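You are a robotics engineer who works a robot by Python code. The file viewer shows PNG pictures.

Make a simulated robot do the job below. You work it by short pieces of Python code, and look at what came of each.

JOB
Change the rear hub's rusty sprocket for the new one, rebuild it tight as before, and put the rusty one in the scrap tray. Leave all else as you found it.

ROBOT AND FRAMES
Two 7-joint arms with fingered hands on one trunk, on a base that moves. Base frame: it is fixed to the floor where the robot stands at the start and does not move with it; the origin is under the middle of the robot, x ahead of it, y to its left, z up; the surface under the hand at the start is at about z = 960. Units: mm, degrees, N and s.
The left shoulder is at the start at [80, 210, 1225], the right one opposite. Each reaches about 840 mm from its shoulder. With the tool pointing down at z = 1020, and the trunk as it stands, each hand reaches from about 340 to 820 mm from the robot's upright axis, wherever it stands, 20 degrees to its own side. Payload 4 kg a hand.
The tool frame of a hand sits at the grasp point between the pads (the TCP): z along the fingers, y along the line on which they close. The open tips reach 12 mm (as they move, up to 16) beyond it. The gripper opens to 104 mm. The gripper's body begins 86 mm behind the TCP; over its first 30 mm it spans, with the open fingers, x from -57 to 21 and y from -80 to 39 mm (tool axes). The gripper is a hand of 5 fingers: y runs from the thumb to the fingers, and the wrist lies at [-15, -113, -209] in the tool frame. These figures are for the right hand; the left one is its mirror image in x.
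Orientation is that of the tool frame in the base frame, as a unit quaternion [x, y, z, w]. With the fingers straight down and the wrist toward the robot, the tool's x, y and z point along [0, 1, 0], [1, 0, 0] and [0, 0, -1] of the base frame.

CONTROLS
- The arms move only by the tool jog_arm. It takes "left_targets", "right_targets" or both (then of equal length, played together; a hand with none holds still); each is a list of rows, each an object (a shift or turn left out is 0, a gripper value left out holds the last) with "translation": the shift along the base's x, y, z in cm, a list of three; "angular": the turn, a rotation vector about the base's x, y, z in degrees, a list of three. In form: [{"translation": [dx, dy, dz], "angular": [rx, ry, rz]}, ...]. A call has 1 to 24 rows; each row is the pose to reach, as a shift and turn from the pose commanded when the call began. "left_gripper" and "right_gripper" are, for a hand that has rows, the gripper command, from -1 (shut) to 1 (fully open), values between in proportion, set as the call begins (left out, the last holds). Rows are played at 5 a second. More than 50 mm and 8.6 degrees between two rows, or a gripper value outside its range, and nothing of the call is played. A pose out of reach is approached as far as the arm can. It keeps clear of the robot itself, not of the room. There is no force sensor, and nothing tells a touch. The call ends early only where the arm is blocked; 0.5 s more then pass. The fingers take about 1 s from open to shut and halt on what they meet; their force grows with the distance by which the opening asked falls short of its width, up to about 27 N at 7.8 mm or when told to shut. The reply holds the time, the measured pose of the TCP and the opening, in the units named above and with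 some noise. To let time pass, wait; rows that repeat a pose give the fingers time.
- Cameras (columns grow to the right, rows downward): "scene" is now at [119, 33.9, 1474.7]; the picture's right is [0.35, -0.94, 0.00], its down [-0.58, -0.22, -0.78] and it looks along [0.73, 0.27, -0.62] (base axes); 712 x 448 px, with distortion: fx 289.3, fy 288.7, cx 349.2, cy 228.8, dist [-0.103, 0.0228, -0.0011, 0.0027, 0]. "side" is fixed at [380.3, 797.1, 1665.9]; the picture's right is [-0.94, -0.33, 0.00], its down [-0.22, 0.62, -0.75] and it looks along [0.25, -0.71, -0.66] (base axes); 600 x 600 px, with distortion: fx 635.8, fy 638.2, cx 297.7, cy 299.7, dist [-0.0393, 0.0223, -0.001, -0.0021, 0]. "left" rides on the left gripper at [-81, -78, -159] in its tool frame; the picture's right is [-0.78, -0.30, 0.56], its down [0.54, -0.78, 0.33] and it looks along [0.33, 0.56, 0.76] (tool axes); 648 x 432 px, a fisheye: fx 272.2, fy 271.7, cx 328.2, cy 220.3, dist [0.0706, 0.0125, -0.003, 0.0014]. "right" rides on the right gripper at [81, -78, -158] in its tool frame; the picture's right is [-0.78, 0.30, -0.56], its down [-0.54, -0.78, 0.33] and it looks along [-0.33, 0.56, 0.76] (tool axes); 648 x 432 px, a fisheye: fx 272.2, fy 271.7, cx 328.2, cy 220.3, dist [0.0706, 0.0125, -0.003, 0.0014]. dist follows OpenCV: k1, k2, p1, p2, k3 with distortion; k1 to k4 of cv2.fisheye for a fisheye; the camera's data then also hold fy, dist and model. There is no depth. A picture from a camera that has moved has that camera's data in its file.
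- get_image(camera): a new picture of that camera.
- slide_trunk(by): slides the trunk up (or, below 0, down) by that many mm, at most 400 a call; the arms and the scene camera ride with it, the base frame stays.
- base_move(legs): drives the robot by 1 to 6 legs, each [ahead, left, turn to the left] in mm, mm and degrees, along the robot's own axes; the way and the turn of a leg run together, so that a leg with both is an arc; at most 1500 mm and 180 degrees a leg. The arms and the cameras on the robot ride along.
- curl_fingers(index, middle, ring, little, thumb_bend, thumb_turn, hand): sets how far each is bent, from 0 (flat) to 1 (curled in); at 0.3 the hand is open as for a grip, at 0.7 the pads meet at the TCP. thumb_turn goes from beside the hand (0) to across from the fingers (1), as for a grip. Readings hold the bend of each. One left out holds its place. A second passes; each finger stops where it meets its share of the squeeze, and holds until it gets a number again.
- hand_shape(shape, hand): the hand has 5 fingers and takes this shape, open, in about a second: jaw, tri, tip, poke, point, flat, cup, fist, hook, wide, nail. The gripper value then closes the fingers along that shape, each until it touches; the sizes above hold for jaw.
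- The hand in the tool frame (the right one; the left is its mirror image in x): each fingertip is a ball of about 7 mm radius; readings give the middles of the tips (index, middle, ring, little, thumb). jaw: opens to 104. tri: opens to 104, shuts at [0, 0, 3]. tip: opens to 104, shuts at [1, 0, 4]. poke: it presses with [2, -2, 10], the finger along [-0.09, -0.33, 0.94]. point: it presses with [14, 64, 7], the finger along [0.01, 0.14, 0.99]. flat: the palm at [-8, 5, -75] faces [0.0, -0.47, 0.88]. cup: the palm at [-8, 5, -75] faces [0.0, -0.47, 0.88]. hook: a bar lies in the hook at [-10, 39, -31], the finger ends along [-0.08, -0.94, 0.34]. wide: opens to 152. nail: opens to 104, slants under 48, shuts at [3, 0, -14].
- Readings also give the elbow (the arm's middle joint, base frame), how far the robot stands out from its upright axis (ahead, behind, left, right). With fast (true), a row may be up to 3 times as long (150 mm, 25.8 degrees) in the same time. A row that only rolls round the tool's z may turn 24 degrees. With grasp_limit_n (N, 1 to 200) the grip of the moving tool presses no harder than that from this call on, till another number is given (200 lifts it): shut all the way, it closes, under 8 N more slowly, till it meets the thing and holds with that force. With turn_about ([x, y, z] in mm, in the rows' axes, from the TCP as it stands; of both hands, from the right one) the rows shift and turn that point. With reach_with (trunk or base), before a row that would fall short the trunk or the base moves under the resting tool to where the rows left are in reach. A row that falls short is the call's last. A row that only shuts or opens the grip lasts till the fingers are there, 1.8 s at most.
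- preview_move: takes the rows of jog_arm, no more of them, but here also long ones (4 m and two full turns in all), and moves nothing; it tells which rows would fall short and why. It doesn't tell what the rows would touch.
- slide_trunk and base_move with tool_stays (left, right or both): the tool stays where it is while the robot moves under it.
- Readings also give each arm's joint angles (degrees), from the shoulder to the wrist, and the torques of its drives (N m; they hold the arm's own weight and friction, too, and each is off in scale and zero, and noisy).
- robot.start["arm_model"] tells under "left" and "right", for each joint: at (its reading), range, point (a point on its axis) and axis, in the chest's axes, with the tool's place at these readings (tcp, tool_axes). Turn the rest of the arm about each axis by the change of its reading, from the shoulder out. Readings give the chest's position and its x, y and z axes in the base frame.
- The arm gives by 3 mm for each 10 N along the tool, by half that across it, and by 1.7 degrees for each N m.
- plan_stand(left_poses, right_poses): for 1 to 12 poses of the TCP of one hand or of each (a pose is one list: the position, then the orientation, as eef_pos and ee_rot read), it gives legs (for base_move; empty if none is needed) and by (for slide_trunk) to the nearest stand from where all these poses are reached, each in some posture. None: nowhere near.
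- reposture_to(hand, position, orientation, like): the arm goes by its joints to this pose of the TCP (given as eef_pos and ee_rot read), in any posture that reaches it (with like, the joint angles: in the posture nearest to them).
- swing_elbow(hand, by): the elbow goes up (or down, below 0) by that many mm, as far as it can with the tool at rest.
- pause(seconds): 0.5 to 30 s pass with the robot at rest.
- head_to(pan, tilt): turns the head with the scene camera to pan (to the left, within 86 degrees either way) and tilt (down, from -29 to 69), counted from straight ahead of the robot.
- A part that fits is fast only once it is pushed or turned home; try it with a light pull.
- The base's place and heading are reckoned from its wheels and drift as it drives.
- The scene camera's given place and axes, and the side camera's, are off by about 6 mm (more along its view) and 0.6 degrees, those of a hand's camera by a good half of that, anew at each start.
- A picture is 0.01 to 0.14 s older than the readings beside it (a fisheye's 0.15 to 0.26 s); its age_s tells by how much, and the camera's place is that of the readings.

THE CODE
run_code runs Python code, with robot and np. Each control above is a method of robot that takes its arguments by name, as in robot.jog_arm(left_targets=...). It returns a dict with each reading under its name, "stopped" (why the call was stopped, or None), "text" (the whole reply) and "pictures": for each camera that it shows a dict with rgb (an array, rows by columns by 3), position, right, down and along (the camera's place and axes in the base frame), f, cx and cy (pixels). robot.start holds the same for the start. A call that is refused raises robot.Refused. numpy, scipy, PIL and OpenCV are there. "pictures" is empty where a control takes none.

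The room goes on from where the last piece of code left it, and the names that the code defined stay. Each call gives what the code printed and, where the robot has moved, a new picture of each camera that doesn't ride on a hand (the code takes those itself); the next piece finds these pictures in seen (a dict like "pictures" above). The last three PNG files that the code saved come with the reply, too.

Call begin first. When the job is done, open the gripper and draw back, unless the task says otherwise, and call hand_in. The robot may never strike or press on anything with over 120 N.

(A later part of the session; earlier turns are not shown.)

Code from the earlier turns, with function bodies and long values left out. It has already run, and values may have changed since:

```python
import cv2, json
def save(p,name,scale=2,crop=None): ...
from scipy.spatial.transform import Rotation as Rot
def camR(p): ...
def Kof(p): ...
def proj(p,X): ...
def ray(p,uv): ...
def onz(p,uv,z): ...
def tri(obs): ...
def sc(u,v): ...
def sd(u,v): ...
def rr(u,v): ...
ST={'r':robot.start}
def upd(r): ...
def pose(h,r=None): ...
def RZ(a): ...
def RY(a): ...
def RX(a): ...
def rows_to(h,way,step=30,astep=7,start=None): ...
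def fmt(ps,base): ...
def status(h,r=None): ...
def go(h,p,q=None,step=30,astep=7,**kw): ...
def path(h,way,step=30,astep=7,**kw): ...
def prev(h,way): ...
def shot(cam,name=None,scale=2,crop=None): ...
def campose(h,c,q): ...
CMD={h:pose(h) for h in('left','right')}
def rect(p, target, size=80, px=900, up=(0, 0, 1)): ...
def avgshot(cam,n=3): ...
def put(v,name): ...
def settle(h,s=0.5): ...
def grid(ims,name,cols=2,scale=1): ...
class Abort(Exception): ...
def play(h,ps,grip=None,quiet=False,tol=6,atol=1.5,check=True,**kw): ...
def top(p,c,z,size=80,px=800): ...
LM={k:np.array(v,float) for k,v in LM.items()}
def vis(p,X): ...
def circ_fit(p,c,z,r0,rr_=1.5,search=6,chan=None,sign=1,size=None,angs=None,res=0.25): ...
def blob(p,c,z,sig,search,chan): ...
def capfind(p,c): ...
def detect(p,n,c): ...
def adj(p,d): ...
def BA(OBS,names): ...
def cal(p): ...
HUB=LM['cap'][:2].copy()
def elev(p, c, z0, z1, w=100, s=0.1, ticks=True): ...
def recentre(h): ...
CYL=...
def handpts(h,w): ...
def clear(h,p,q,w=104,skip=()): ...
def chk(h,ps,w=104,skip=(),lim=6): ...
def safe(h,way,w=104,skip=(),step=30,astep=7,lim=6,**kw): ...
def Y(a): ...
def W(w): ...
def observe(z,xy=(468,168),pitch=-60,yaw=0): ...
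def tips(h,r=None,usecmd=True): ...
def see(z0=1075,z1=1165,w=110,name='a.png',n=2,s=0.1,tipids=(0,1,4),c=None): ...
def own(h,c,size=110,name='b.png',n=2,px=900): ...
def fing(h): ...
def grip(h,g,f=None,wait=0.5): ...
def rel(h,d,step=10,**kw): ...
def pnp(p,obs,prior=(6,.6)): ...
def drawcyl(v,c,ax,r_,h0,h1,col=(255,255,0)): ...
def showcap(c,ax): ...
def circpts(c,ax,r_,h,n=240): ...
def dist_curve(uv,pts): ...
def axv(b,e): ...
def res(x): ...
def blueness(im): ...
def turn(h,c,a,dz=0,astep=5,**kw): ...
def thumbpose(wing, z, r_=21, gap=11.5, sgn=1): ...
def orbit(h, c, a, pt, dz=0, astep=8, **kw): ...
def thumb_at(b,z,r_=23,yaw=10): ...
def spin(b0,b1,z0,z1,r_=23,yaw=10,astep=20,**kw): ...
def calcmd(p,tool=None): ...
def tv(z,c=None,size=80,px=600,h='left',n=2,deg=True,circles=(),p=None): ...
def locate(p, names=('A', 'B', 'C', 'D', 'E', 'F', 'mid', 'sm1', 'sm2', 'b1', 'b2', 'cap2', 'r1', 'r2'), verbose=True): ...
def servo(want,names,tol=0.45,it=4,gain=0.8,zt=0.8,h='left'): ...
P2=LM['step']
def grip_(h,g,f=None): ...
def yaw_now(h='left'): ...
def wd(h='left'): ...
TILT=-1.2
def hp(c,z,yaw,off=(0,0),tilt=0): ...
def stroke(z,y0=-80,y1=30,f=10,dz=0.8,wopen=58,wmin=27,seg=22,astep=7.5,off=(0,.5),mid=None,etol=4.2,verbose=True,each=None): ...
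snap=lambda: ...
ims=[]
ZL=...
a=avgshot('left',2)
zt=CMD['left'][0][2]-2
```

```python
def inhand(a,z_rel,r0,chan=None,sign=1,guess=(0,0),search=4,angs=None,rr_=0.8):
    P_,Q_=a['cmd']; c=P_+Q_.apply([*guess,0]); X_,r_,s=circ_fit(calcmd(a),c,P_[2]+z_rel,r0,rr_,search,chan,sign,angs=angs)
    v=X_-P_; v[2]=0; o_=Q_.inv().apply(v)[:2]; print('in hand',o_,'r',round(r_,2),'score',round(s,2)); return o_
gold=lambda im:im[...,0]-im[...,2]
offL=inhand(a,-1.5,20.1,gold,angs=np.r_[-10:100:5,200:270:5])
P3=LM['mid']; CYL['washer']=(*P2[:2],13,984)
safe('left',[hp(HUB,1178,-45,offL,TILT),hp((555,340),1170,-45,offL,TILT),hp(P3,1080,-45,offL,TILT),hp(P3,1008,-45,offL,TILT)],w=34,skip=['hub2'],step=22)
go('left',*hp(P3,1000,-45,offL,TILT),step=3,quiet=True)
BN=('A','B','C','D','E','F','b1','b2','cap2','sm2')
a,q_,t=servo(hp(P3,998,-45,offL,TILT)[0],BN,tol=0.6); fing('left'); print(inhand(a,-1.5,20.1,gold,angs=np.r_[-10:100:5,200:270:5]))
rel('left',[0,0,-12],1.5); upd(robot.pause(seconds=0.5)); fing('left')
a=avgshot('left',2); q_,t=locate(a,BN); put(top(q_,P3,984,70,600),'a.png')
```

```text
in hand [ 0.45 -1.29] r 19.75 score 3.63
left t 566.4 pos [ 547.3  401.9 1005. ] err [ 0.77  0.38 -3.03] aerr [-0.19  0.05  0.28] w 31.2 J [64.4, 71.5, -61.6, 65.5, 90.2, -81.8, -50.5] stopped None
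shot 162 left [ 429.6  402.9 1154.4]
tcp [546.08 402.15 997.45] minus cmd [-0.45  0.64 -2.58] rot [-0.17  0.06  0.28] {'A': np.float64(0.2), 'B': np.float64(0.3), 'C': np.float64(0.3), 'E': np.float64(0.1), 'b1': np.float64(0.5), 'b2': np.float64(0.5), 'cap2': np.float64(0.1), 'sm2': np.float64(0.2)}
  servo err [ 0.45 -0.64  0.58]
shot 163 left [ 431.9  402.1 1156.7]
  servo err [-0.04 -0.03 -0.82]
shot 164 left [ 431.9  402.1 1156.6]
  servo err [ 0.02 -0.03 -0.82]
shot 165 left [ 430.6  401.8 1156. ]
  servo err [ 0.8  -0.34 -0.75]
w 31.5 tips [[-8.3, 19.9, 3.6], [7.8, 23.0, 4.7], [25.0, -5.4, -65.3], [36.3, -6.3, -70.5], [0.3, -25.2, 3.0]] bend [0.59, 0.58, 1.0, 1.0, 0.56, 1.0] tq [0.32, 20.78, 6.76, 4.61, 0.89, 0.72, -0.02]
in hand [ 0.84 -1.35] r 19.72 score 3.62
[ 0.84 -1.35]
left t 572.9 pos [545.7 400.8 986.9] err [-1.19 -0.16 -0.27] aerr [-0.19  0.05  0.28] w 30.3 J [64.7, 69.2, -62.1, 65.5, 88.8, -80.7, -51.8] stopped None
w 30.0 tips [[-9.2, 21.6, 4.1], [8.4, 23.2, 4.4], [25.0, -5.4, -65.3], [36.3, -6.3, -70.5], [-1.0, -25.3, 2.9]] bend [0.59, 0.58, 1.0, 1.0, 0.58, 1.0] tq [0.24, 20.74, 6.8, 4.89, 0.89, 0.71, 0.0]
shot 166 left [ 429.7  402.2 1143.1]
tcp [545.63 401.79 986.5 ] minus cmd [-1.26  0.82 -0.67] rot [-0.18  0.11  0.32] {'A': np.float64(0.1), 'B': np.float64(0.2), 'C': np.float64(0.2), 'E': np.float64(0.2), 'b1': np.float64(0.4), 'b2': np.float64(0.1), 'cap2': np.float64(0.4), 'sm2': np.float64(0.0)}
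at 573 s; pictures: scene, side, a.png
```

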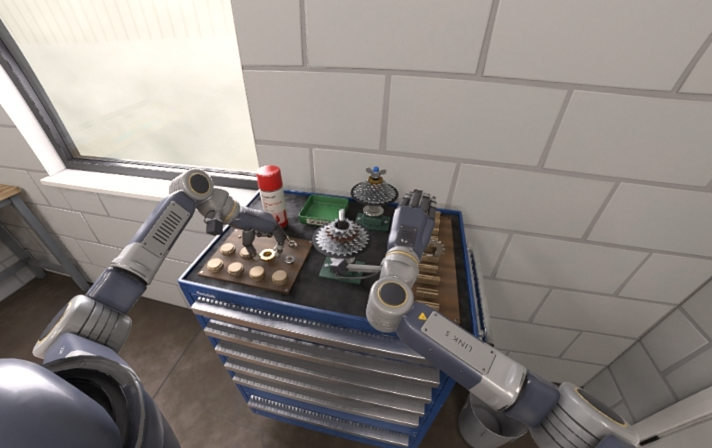

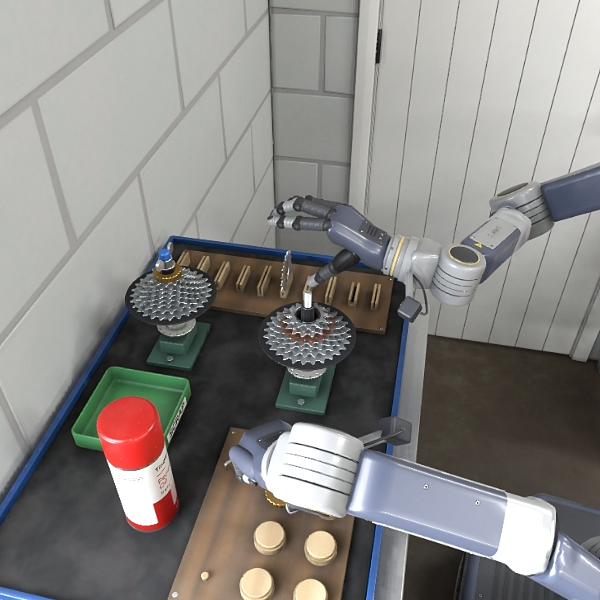

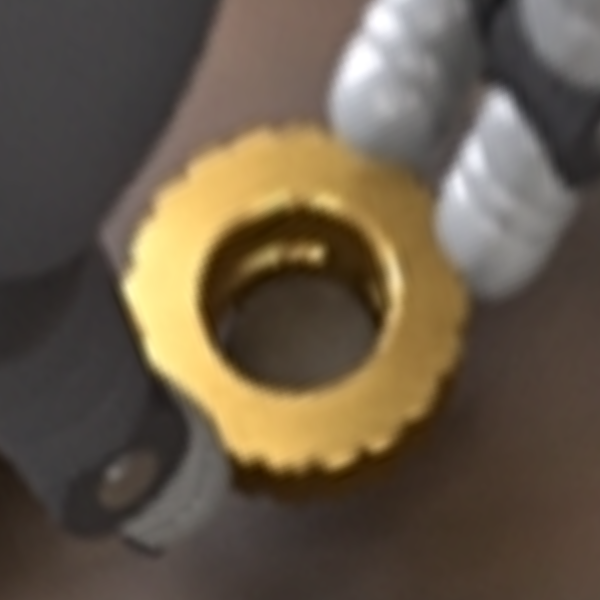

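```python
rel('left',[0,0,-1.3],1,quiet=True); grip_('left',W(54)); rel('left',[0,0,45],8); settle('left')
a=avgshot('left',2); q_,_=locate(a,BN,False); i0=top(q_,P3,983,70,600); CYL['ring']=(*P3[:2],20.5,983.5)
safe('left',[hp(P3,1110,-45),hp((565,320),1175,-55),hp(HUB,1170,-55)],w=75,skip=['hub2'],grip=W(76))
safe('left',[hp(HUB+[25,0],1135,-45)],w=76,skip=['hub2'],step=12); settle('left'); h1=avgshot('left',4)
put(top(cal(h1),HUB,1100.8,90,900),'a.png')
safe('left',[hp(HUB+[0,20],1135,30)],w=76,skip=['hub2'],step=12); settle('left'); h2=avgshot('left',4)
put(top(cal(h2),HUB,1100.8,90,900),'b.png'); put(i0,'c.png')
```

```text
left t 578.1 pos [ 547.5  401.2 1028.7] err [ 0.61  0.24 -2.17] aerr [-0.14 -0.06  0.28] w 54.6 J [64.0, 74.0, -60.3, 65.3, 91.3, -83.6, -49.1] stopped None
shot 167 left [ 431.8  402.1 1184.9]
left t 581.2 pos [ 578.3  215.5 1170.8] err [0.34 1.05 0.8 ] aerr [0.04 0.25 0.06] w 78.1 J [42.5, 91.6, -57.0, 66.6, 96.7, -88.9, -28.6] stopped None
left t 582.4 pos [ 602.   215.8 1134.6] err [-0.96  1.35 -0.4 ] aerr [-0.24  0.27  0.03] w 78.1 J [42.5, 88.6, -61.1, 68.3, 90.7, -81.4, -20.4] stopped None
shot 168 left [ 490.   214.  1293.6]
left t 585.6 pos [ 578.2  235.1 1134.3] err [ 0.24  0.65 -0.7 ] aerr [0.06 0.1  0.1 ] w 78.1 J [41.0, 98.5, -74.5, 87.4, 61.5, -95.8, 71.5] stopped None
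shot 169 left [ 550.9  125.9 1294. ]
at 586 s; pictures: scene, side, a.png, b.png, c.png
```

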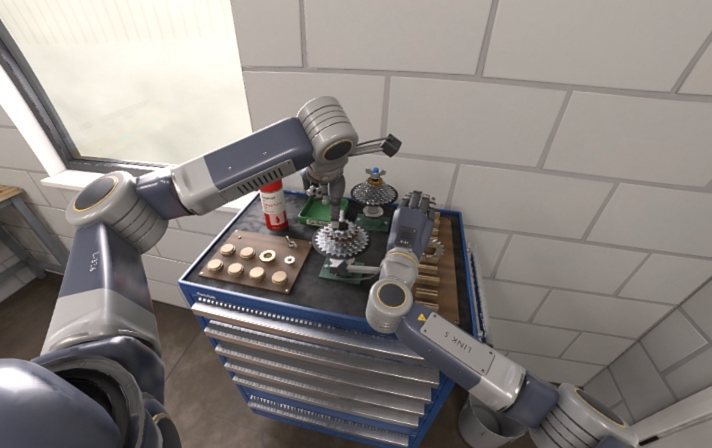

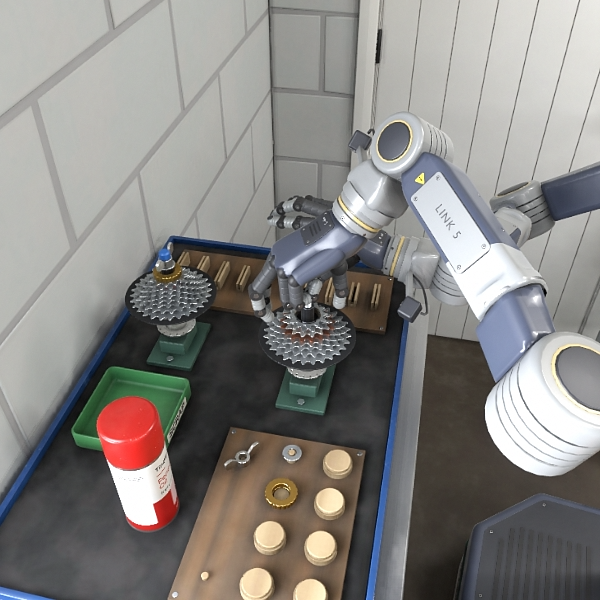

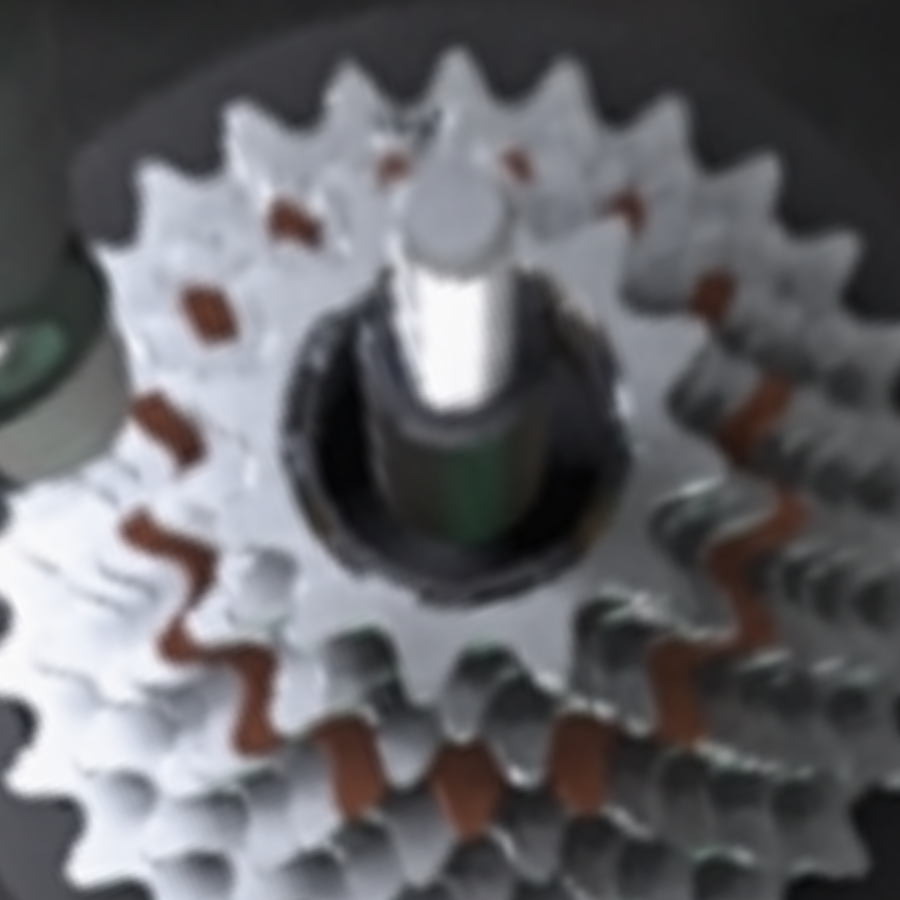

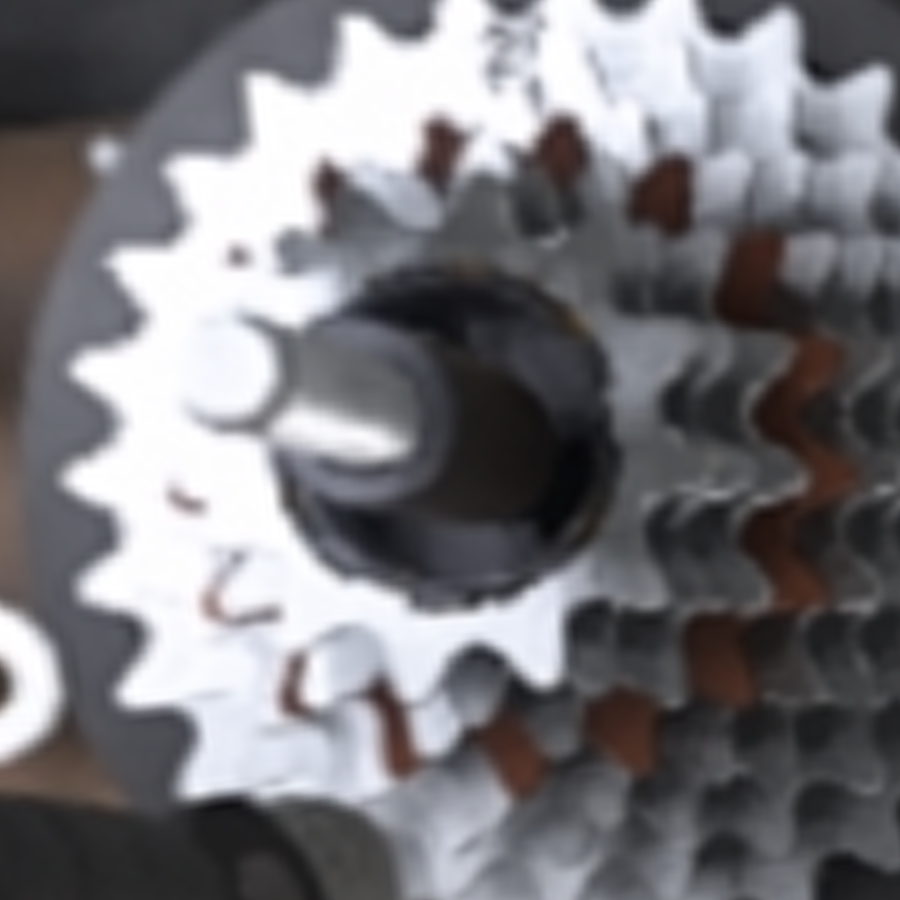

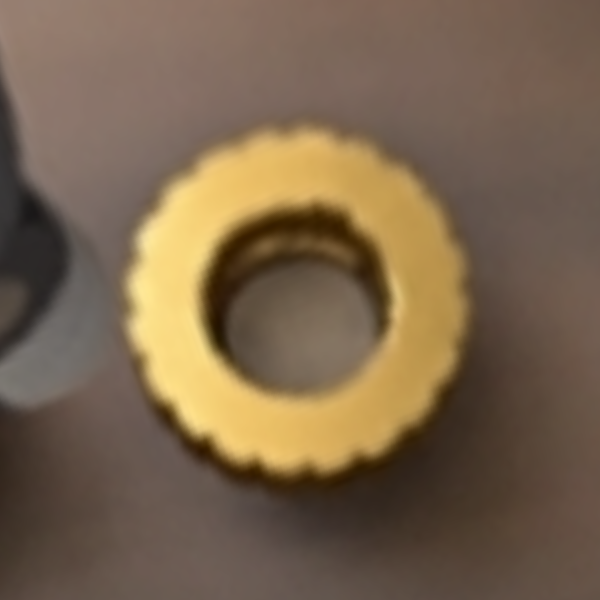

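```python
SP={'s1':(11,1100.8),'s2':(13,1095.2),'s3':(15,1089.9),'s4':(17,1084.5)}
def Rp(N): return 12.7/(2*np.sin(np.pi/N))
def marks(im,N,ph,size,c=(0,0),col=(0,255,0)):
    px=im.shape[0]; s=size/px
    for k in range(N):
        for r_,da in((Rp(N)+3.9,0),(Rp(N)-2.8,180/N)):
            b=np.radians(ph+360*k/N+da); cv2.circle(im,(int(round(px/2-.5-(c[1]+r_*np.sin(b))/s)),int(round(px/2-.5-(c[0]+r_*np.cos(b))/s))),2,col,-1)
    for k in range(3):
        b=np.radians(ph+120*k); cv2.circle(im,(int(round(px/2-.5-(c[1]+16.8*np.sin(b))/s)),int(round(px/2-.5-(c[0]+16.8*np.cos(b))/s))),2,(255,0,255),-1)
    return im
grid([marks(top(cal(h1),HUB,z,90,650).copy(),N,277.5,90) for N,z in SP.values()],'a.png')
observe(1100)
safe('left',[hp(HUB,1150,0),hp(HUB,1140,-82.5,(0,.5),-1),hp(HUB,1118,-82.5,(0,.5),-1)],w=70,skip=['hub2'],step=15,grip=W(66))
go('left',*hp(HUB,1106,-82.5,(0,.5),-1),step=3); settle('left'); fing('left')
see(1075,1135,110,'b.png'); put(marks(tv(1100.8,size=90,px=900),11,277.5,90),'c.png')
```

```text
left t 591.4 pos [ 578.7  214.1 1118.4] err [ 0.8  -0.84  0.41] aerr [-0.17  0.28 -0.16] w 67.4 J [36.6, 87.4, -57.7, 53.1, 103.3, -97.9, -61.5] stopped None
left t 592.4 pos [ 577.1  216.  1104.9] err [-0.8   1.06 -1.09] aerr [-0.17  0.28 -0.16] w 67.4 J [37.0, 85.9, -58.0, 54.0, 102.5, -97.1, -61.8] stopped None
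w 67.4 tips [[-9.1, 38.9, 3.8], [8.5, 40.2, 4.6], [25.2, -6.6, -54.9], [36.9, -7.6, -61.5], [-0.7, -41.6, 3.0]] bend [0.44, 0.45, 0.95, 0.96, 0.44, 0.99] tq [0.2, 22.83, 6.2, 3.19, 0.99, 0.51, -0.03]
shot 170 right [ 466.1  167.  1100.8]
shot 171 left [ 486.8  285.2 1263.1]
at 593 s; pictures: scene, side, a.png, b.png, c.png
```

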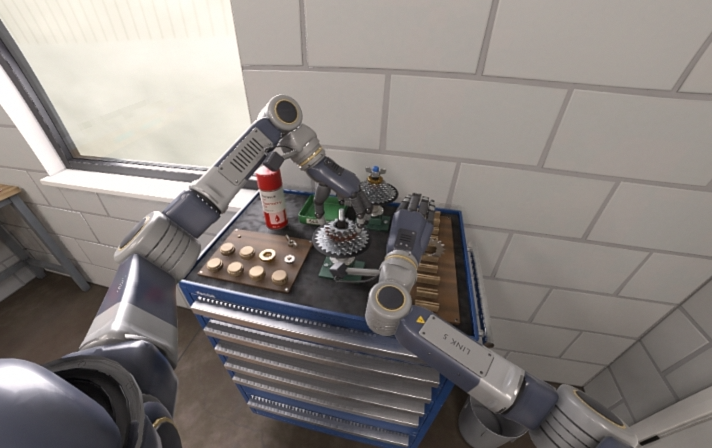

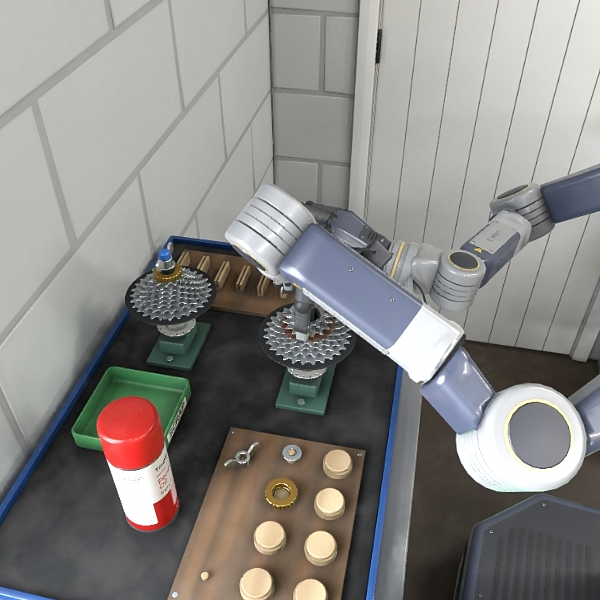

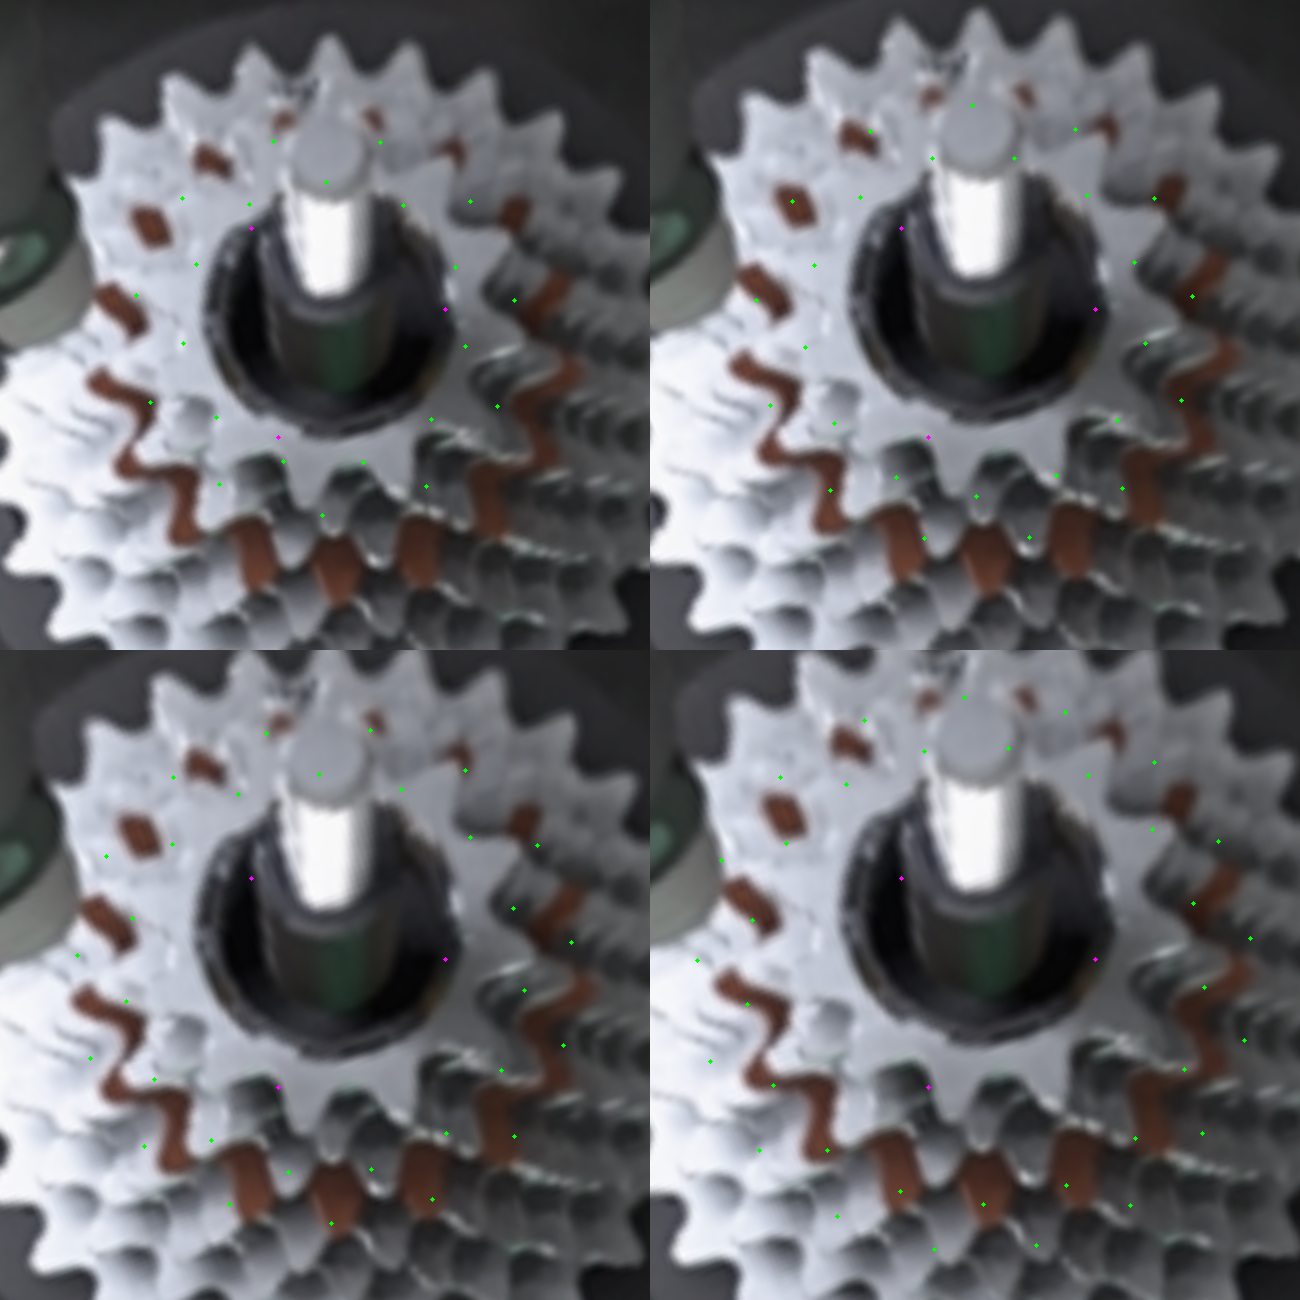

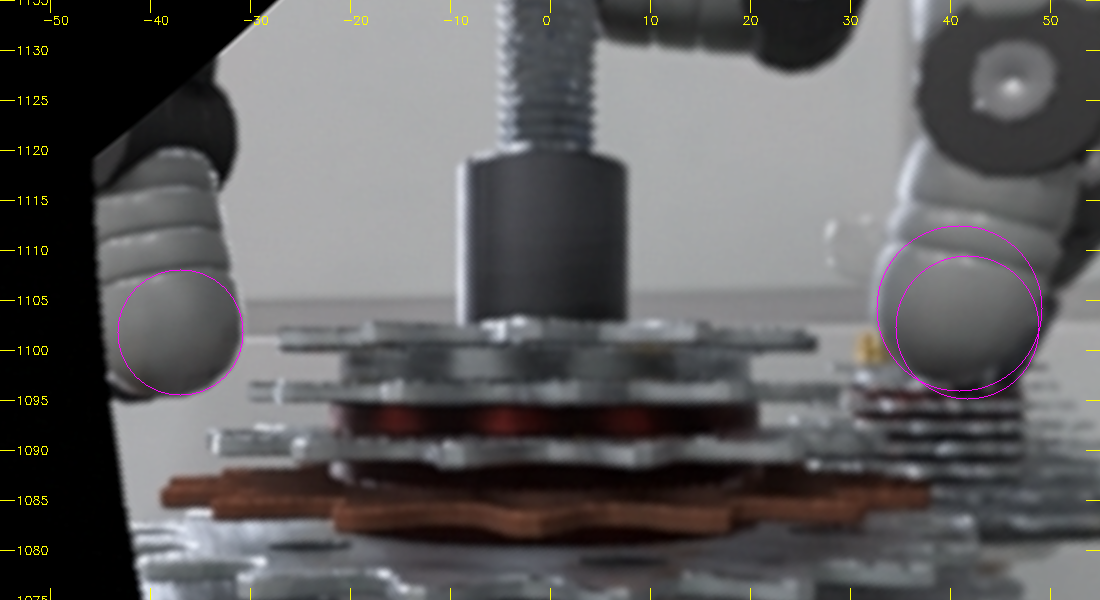

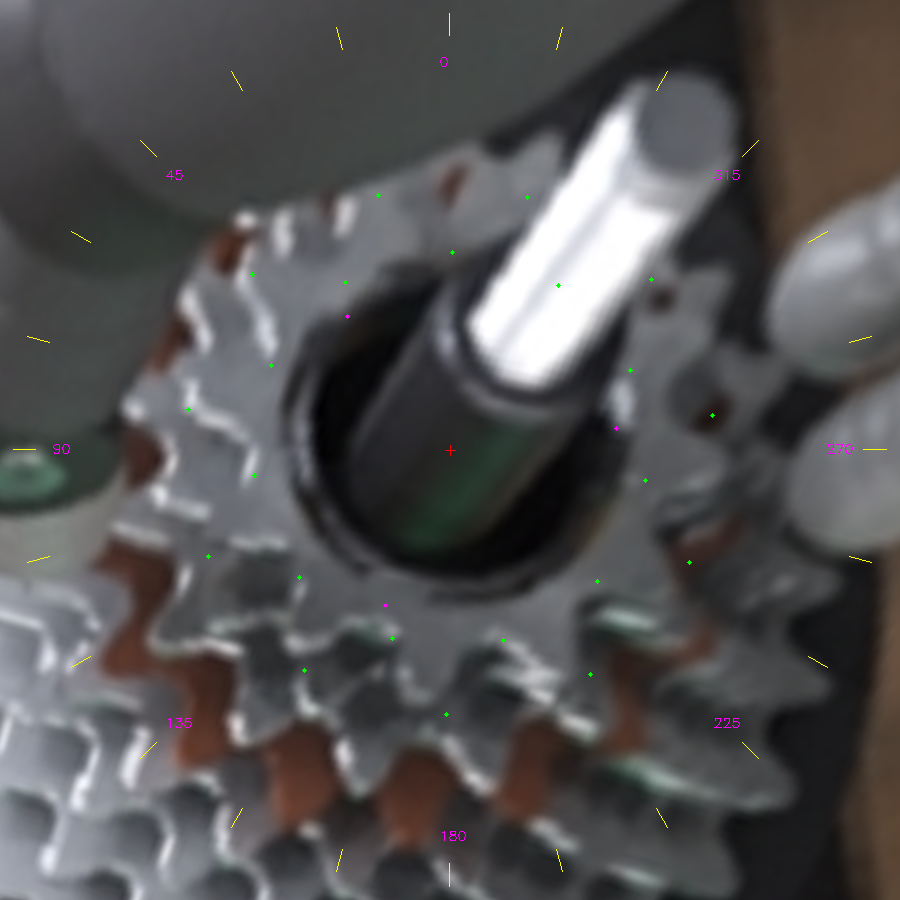

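```python
def shifted(p,d):
    q=dict(p); q['position']=p['position']+np.array(d,float); return q
def polar(p,c,z,r0=14,r1=44,s=0.15,ds=0.25,a0=0):
    A_,R_=np.meshgrid(np.radians(a0+np.arange(0,360,ds)),np.arange(r1,r0,-s))
    Xp=np.stack([c[0]+R_*np.cos(A_),c[1]+R_*np.sin(A_),np.full_like(R_,z)],-1)
    uv=proj(p,Xp.reshape(-1,3)).reshape(*A_.shape,2).astype(np.float32); im=cv2.remap(p['rgb'],uv[...,0],uv[...,1],cv2.INTER_CUBIC)
    for a in range(0,360,10):
        x=int(a/ds); cv2.line(im,(x,0),(x,8),(255,255,0),1)
        if a%20==0: cv2.putText(im,str((a+a0)%360),(x-10,20),0,0.4,(255,0,255),1)
    for r_ in range(int(r0//5+1)*5,int(r1),5):
        y=int((r1-r_)/s); cv2.line(im,(0,y),(8,y),(255,255,0),1); cv2.putText(im,str(r_),(10,y+4),0,0.4,(255,0,255),1)
    return im
HH=[]
for h_,ang in((h1,np.r_[60:150:4,170:265:4]),(h2,np.r_[100:150:4,170:265:4,290:360:4])):
    X_,r_,s=circ_fit(cal(h_),HUB,1100.8,17.3,0.8,3,sign=-1,angs=ang); print(X_[:2]-HUB,r_,s); HH.append(shifted(cal(h_),np.r_[HUB-X_[:2],0]))
grid([polar(HH[0],HUB,z) for N,z in SP.values()],'a.png',1)
grid([polar(HH[1],HUB,z) for N,z in SP.values()],'b.png',1)
```

```text
[ 1.77 -0.7 ] 17.63797032806292 5.828469276428223
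[1.37 0.36] 17.639893510114852 5.926830291748047
at 593 s; pictures: a.png, b.png
```

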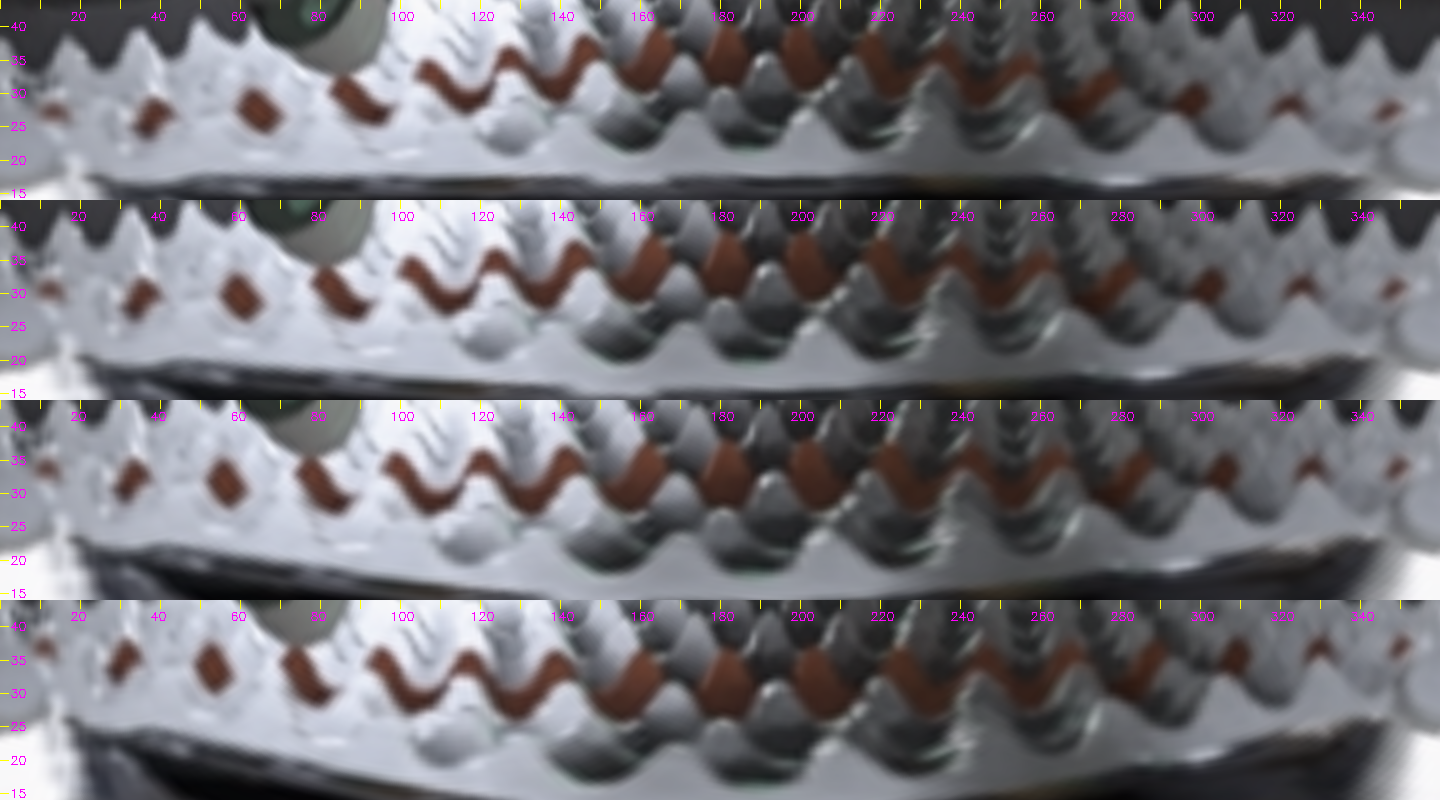

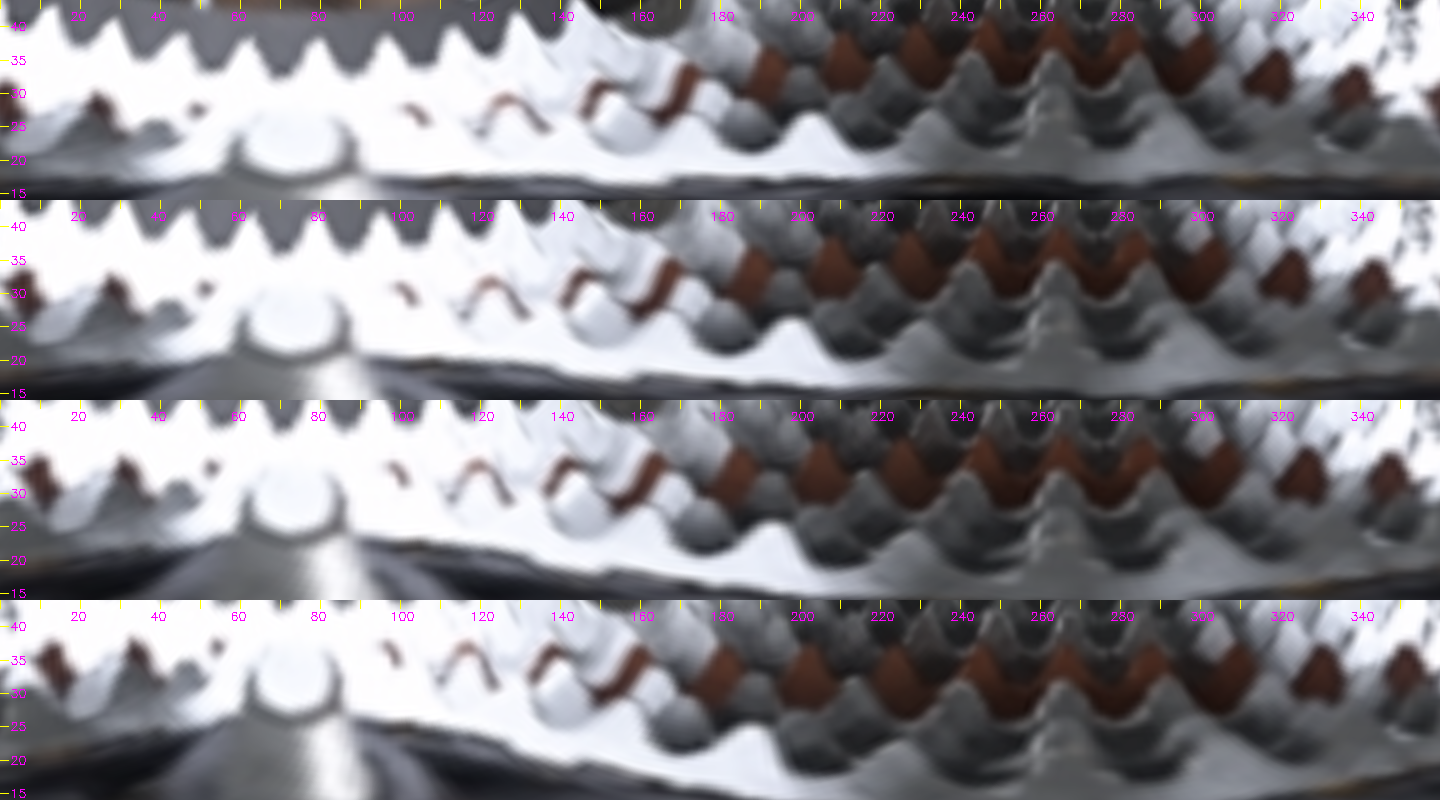

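```python
SP={'s1':(12,1100.8),'s2':(13,1095.2),'s3':(15,1089.9),'s4':(17,1084.5)}
def marks(im,N,lug,size,c=(0,0),col=(0,255,0)):
    px=im.shape[0]; s=size/px
    for k in range(N):
        for r_,da in((Rp(N)+2.8,180/N),(Rp(N)-3.3,0)):
            b=np.radians(lug+360*k/N+da); cv2.circle(im,(int(round(px/2-.5-(c[1]+r_*np.sin(b))/s)),int(round(px/2-.5-(c[0]+r_*np.cos(b))/s))),2,col,-1)
    for k in range(3):
        b=np.radians(lug+120*k); cv2.circle(im,(int(round(px/2-.5-(c[1]+16.8*np.sin(b))/s)),int(round(px/2-.5-(c[0]+16.8*np.cos(b))/s))),2,(255,0,255),-1)
    return im
off1=(0,2.0)
rel('left',[0,0,4],2,quiet=True); go('left',*hp(HUB,1110,-97.5,off1),quiet=True); go('left',*hp(HUB,1104.6,-97.5,off1),step=2); settle('left')
ims=[see(1080,1125,100,None)]
grip('left',-1,7); ims.append(see(1080,1125,100,None))
rel('left',[0,0,3],1); upd(robot.pause(seconds=0.5)); fing('left'); ims.append(see(1080,1125,100,None))
grid(ims,'a.png',1); put(marks(tv(1103.8,size=90,px=800),12,277.5,90),'b.png')
```

```text
left t 596.2 pos [ 576.9  216.6 1104.5] err [-1.32  0.17 -0.1 ] aerr [ 0.11 -0.12  0.05] w 67.4 J [31.2, 88.1, -58.8, 43.4, 103.4, -105.3, -78.4] stopped None
shot 172 right [ 466.1  167.  1100.8]
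w 46.4 tips [[-8.9, 31.0, 4.0], [9.0, 33.0, 3.7], [25.2, -7.4, -63.1], [36.0, -7.6, -68.7], [-0.2, -29.7, 2.7]] bend [0.52, 0.51, 1.0, 1.0, 0.52, 1.0] tq [0.67, 22.18, 4.75, 2.95, 0.41, 0.2, -0.06]
shot 173 right [ 466.   166.6 1100.9]
left t 600.0 pos [ 579.   215.3 1108.5] err [ 0.78 -1.13  0.9 ] aerr [ 0.1  -0.24 -0.07] w 44.0 J [30.8, 88.6, -58.6, 42.8, 103.5, -105.6, -78.5] stopped None
w 39.1 tips [[-8.9, 28.0, 4.1], [9.5, 30.0, 3.5], [25.0, -4.2, -64.5], [37.1, -5.8, -70.8], [-1.7, -22.7, 2.8]] bend [0.53, 0.52, 1.0, 1.0, 0.56, 1.0] tq [1.08, 20.47, 3.31, 2.81, -0.22, 0.31, -0.1]
shot 174 right [ 465.2  166.9 1100.2]
shot 175 left [ 507.5  302.7 1267.6]
at 601 s; pictures: scene, side, a.png, b.png
```

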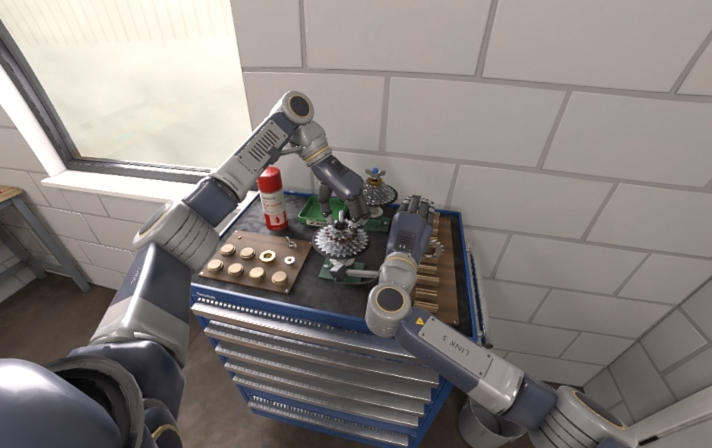

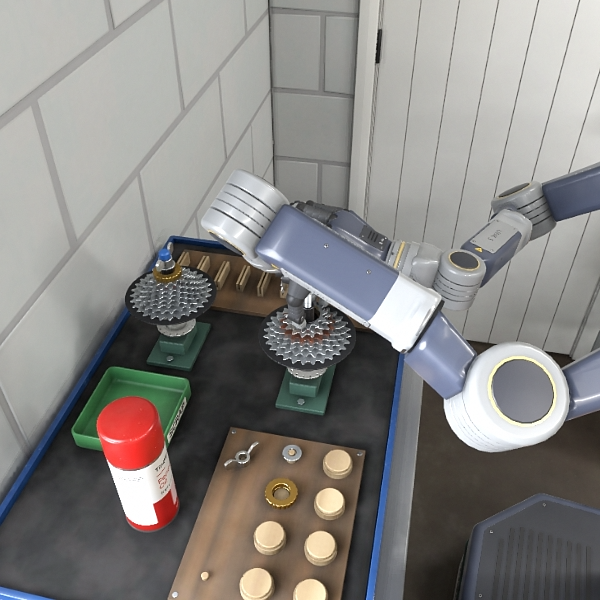

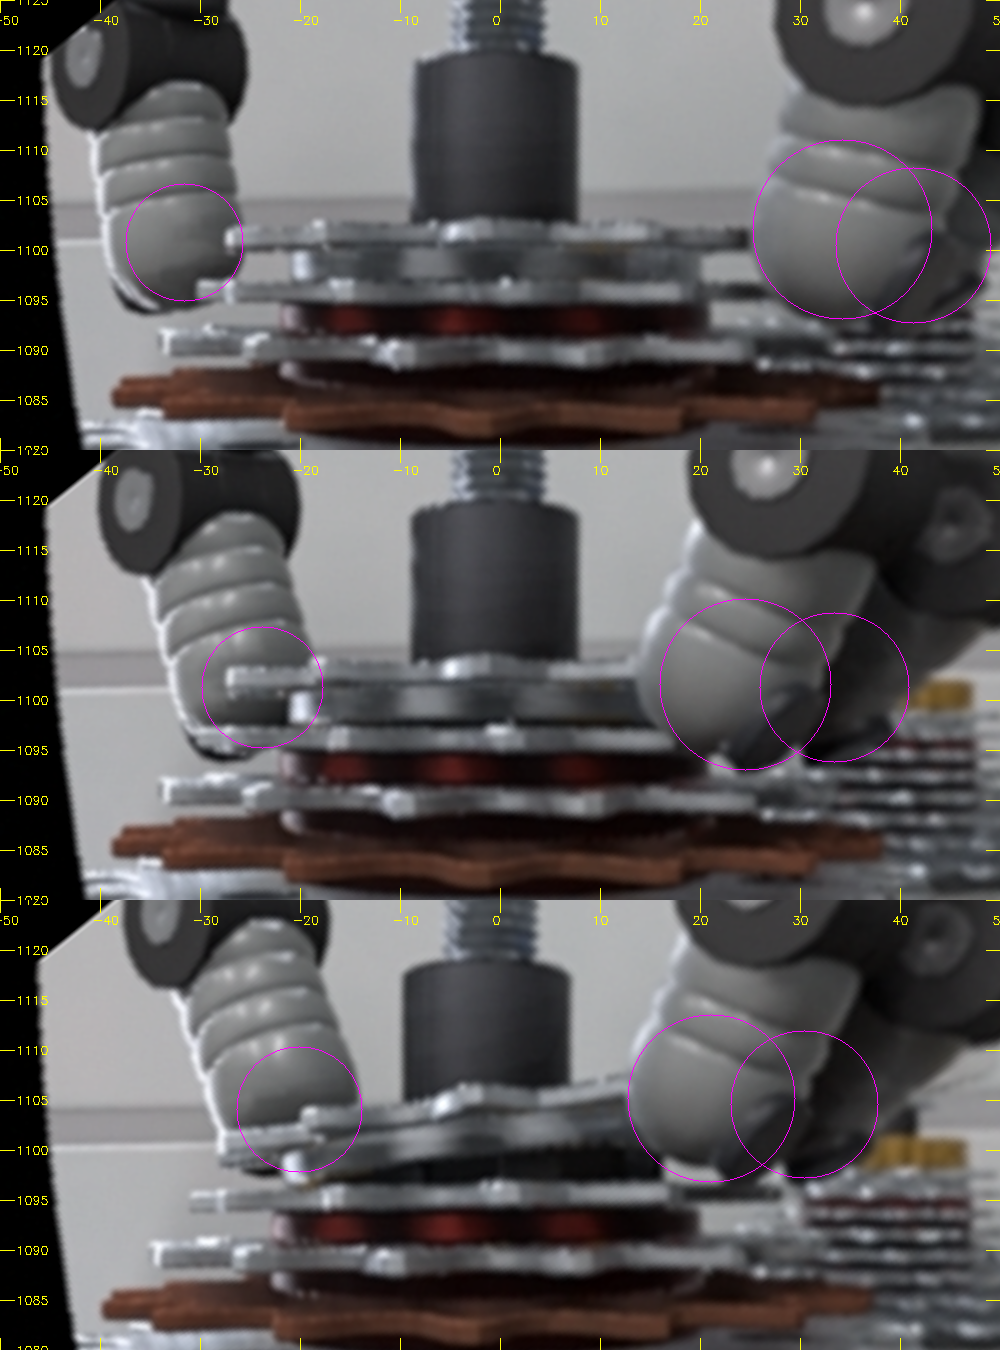

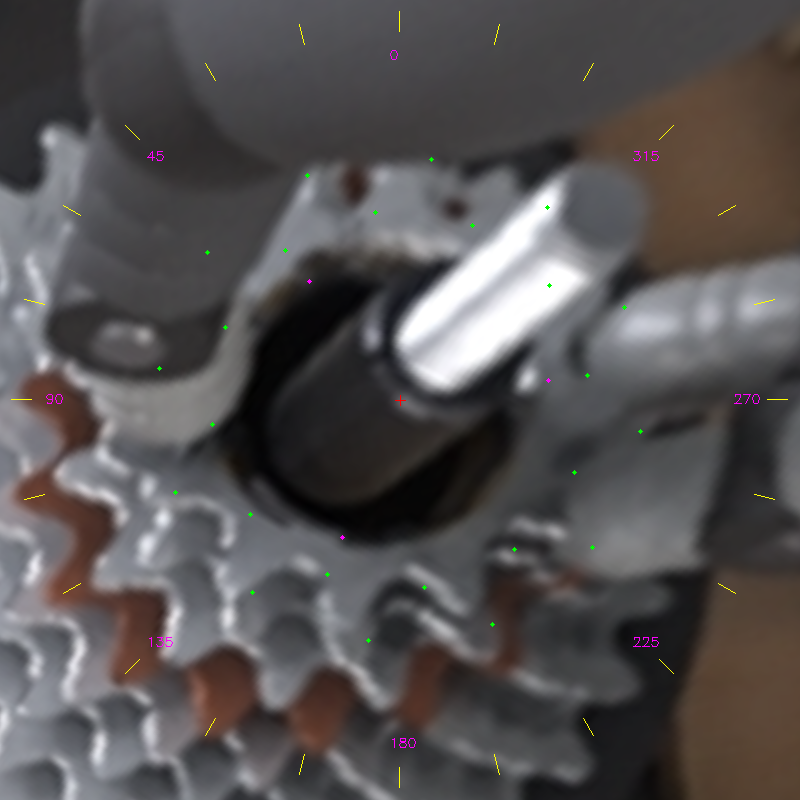

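```python
rel('left',[0,0,-1.5],1,quiet=True); grip('left',W(66)); rel('left',[0,0,8],2); upd(robot.pause(seconds=0.5))
def tq(n=3,h='left'):
    return np.mean([upd(robot.pause(seconds=0.5))[h+'_joint torques'] for i in range(n)],0)
def fk(h,J=None,r=None):
    r=r or ST['r']; m=robot.start['arm_model'][h]; J=np.array(r[h+'_joint angles'] if J is None else J)
    pts=np.array(m['point'],float); ax=np.array(m['axis'],float); tcp=np.array(m['tcp'],float); T=np.array(m['tool_axes'],float)
    for i in range(7):
        R_=Rot.from_rotvec(ax[i]/np.linalg.norm(ax[i])*np.radians(J[i]-m['at'][i]))
        pts[i+1:]=pts[i]+R_.apply(pts[i+1:]-pts[i]) if i<6 else pts[i+1:]
        if i<6: ax[i+1:]=R_.apply(ax[i+1:])
        tcp=pts[i]+R_.apply(tcp-pts[i]); T=R_.apply(T)
    return pts,ax,tcp,T
def wrench(dt,h='left'):
    # force (N) that the hand exerts at the TCP, from a change of joint torques
    pts,ax,tcp,T=fk(h); Jv=np.cross(ax,(tcp-pts)/1000); Wt=1/np.array([.2,.5,.3,.25,.1,.1,.05])
    A_=np.c_[Jv,ax]*Wt[:,None]; A_=np.r_[A_,np.c_[np.zeros((3,3)),np.eye(3)/np.array([.1,.1,.3])]]
    return np.linalg.lstsq(A_,np.r_[dt*Wt,0,0,0],rcond=None)[0]
T0=tq(); print(T0, fk('left')[2]+ST['r']['chest position'],pose('left')[0])
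print(wrench(np.array([0.67,22.18,4.75,2.95,0.41,0.2,-0.06])-T0),wrench(np.array([1.08,20.47,3.31,2.81,-0.22,0.31,-0.1])-T0))
see(1080,1125,100,'a.png'); put(marks(tv(1100.8,size=90,px=800),12,277.5,90),'b.png')
```

```text
w 66.5 tips [[-9.1, 40.5, 4.1], [8.7, 41.7, 3.3], [25.3, -7.3, -54.8], [37.1, -7.8, -61.3], [-0.2, -41.6, 3.2]] bend [0.44, 0.44, 0.95, 0.96, 0.45, 0.99] tq [0.22, 23.46, 5.44, 3.57, 1.01, 0.27, -0.01]
left t 604.5 pos [ 579.   215.8 1113.1] err [ 0.78 -0.63 -1.  ] aerr [ 0.11 -0.12 -0.18] w 66.5 J [30.5, 89.2, -58.2, 42.3, 103.5, -106.1, -78.2] stopped None
[ 0.02 23.44  5.19  3.42  1.02  0.29  0.  ] [ 576.76  213.47 1116.93] [ 579.1  215.8 1113. ]
[ 0.41  1.44 -2.62  0.01 -0.   -0.02] [ 0.99  1.96 -7.15  0.03 -0.03  0.03]
shot 176 right [ 465.9  166.5 1102. ]
shot 177 left [ 507.5  304.7 1272.7]
at 607 s; pictures: scene, side, a.png, b.png
```

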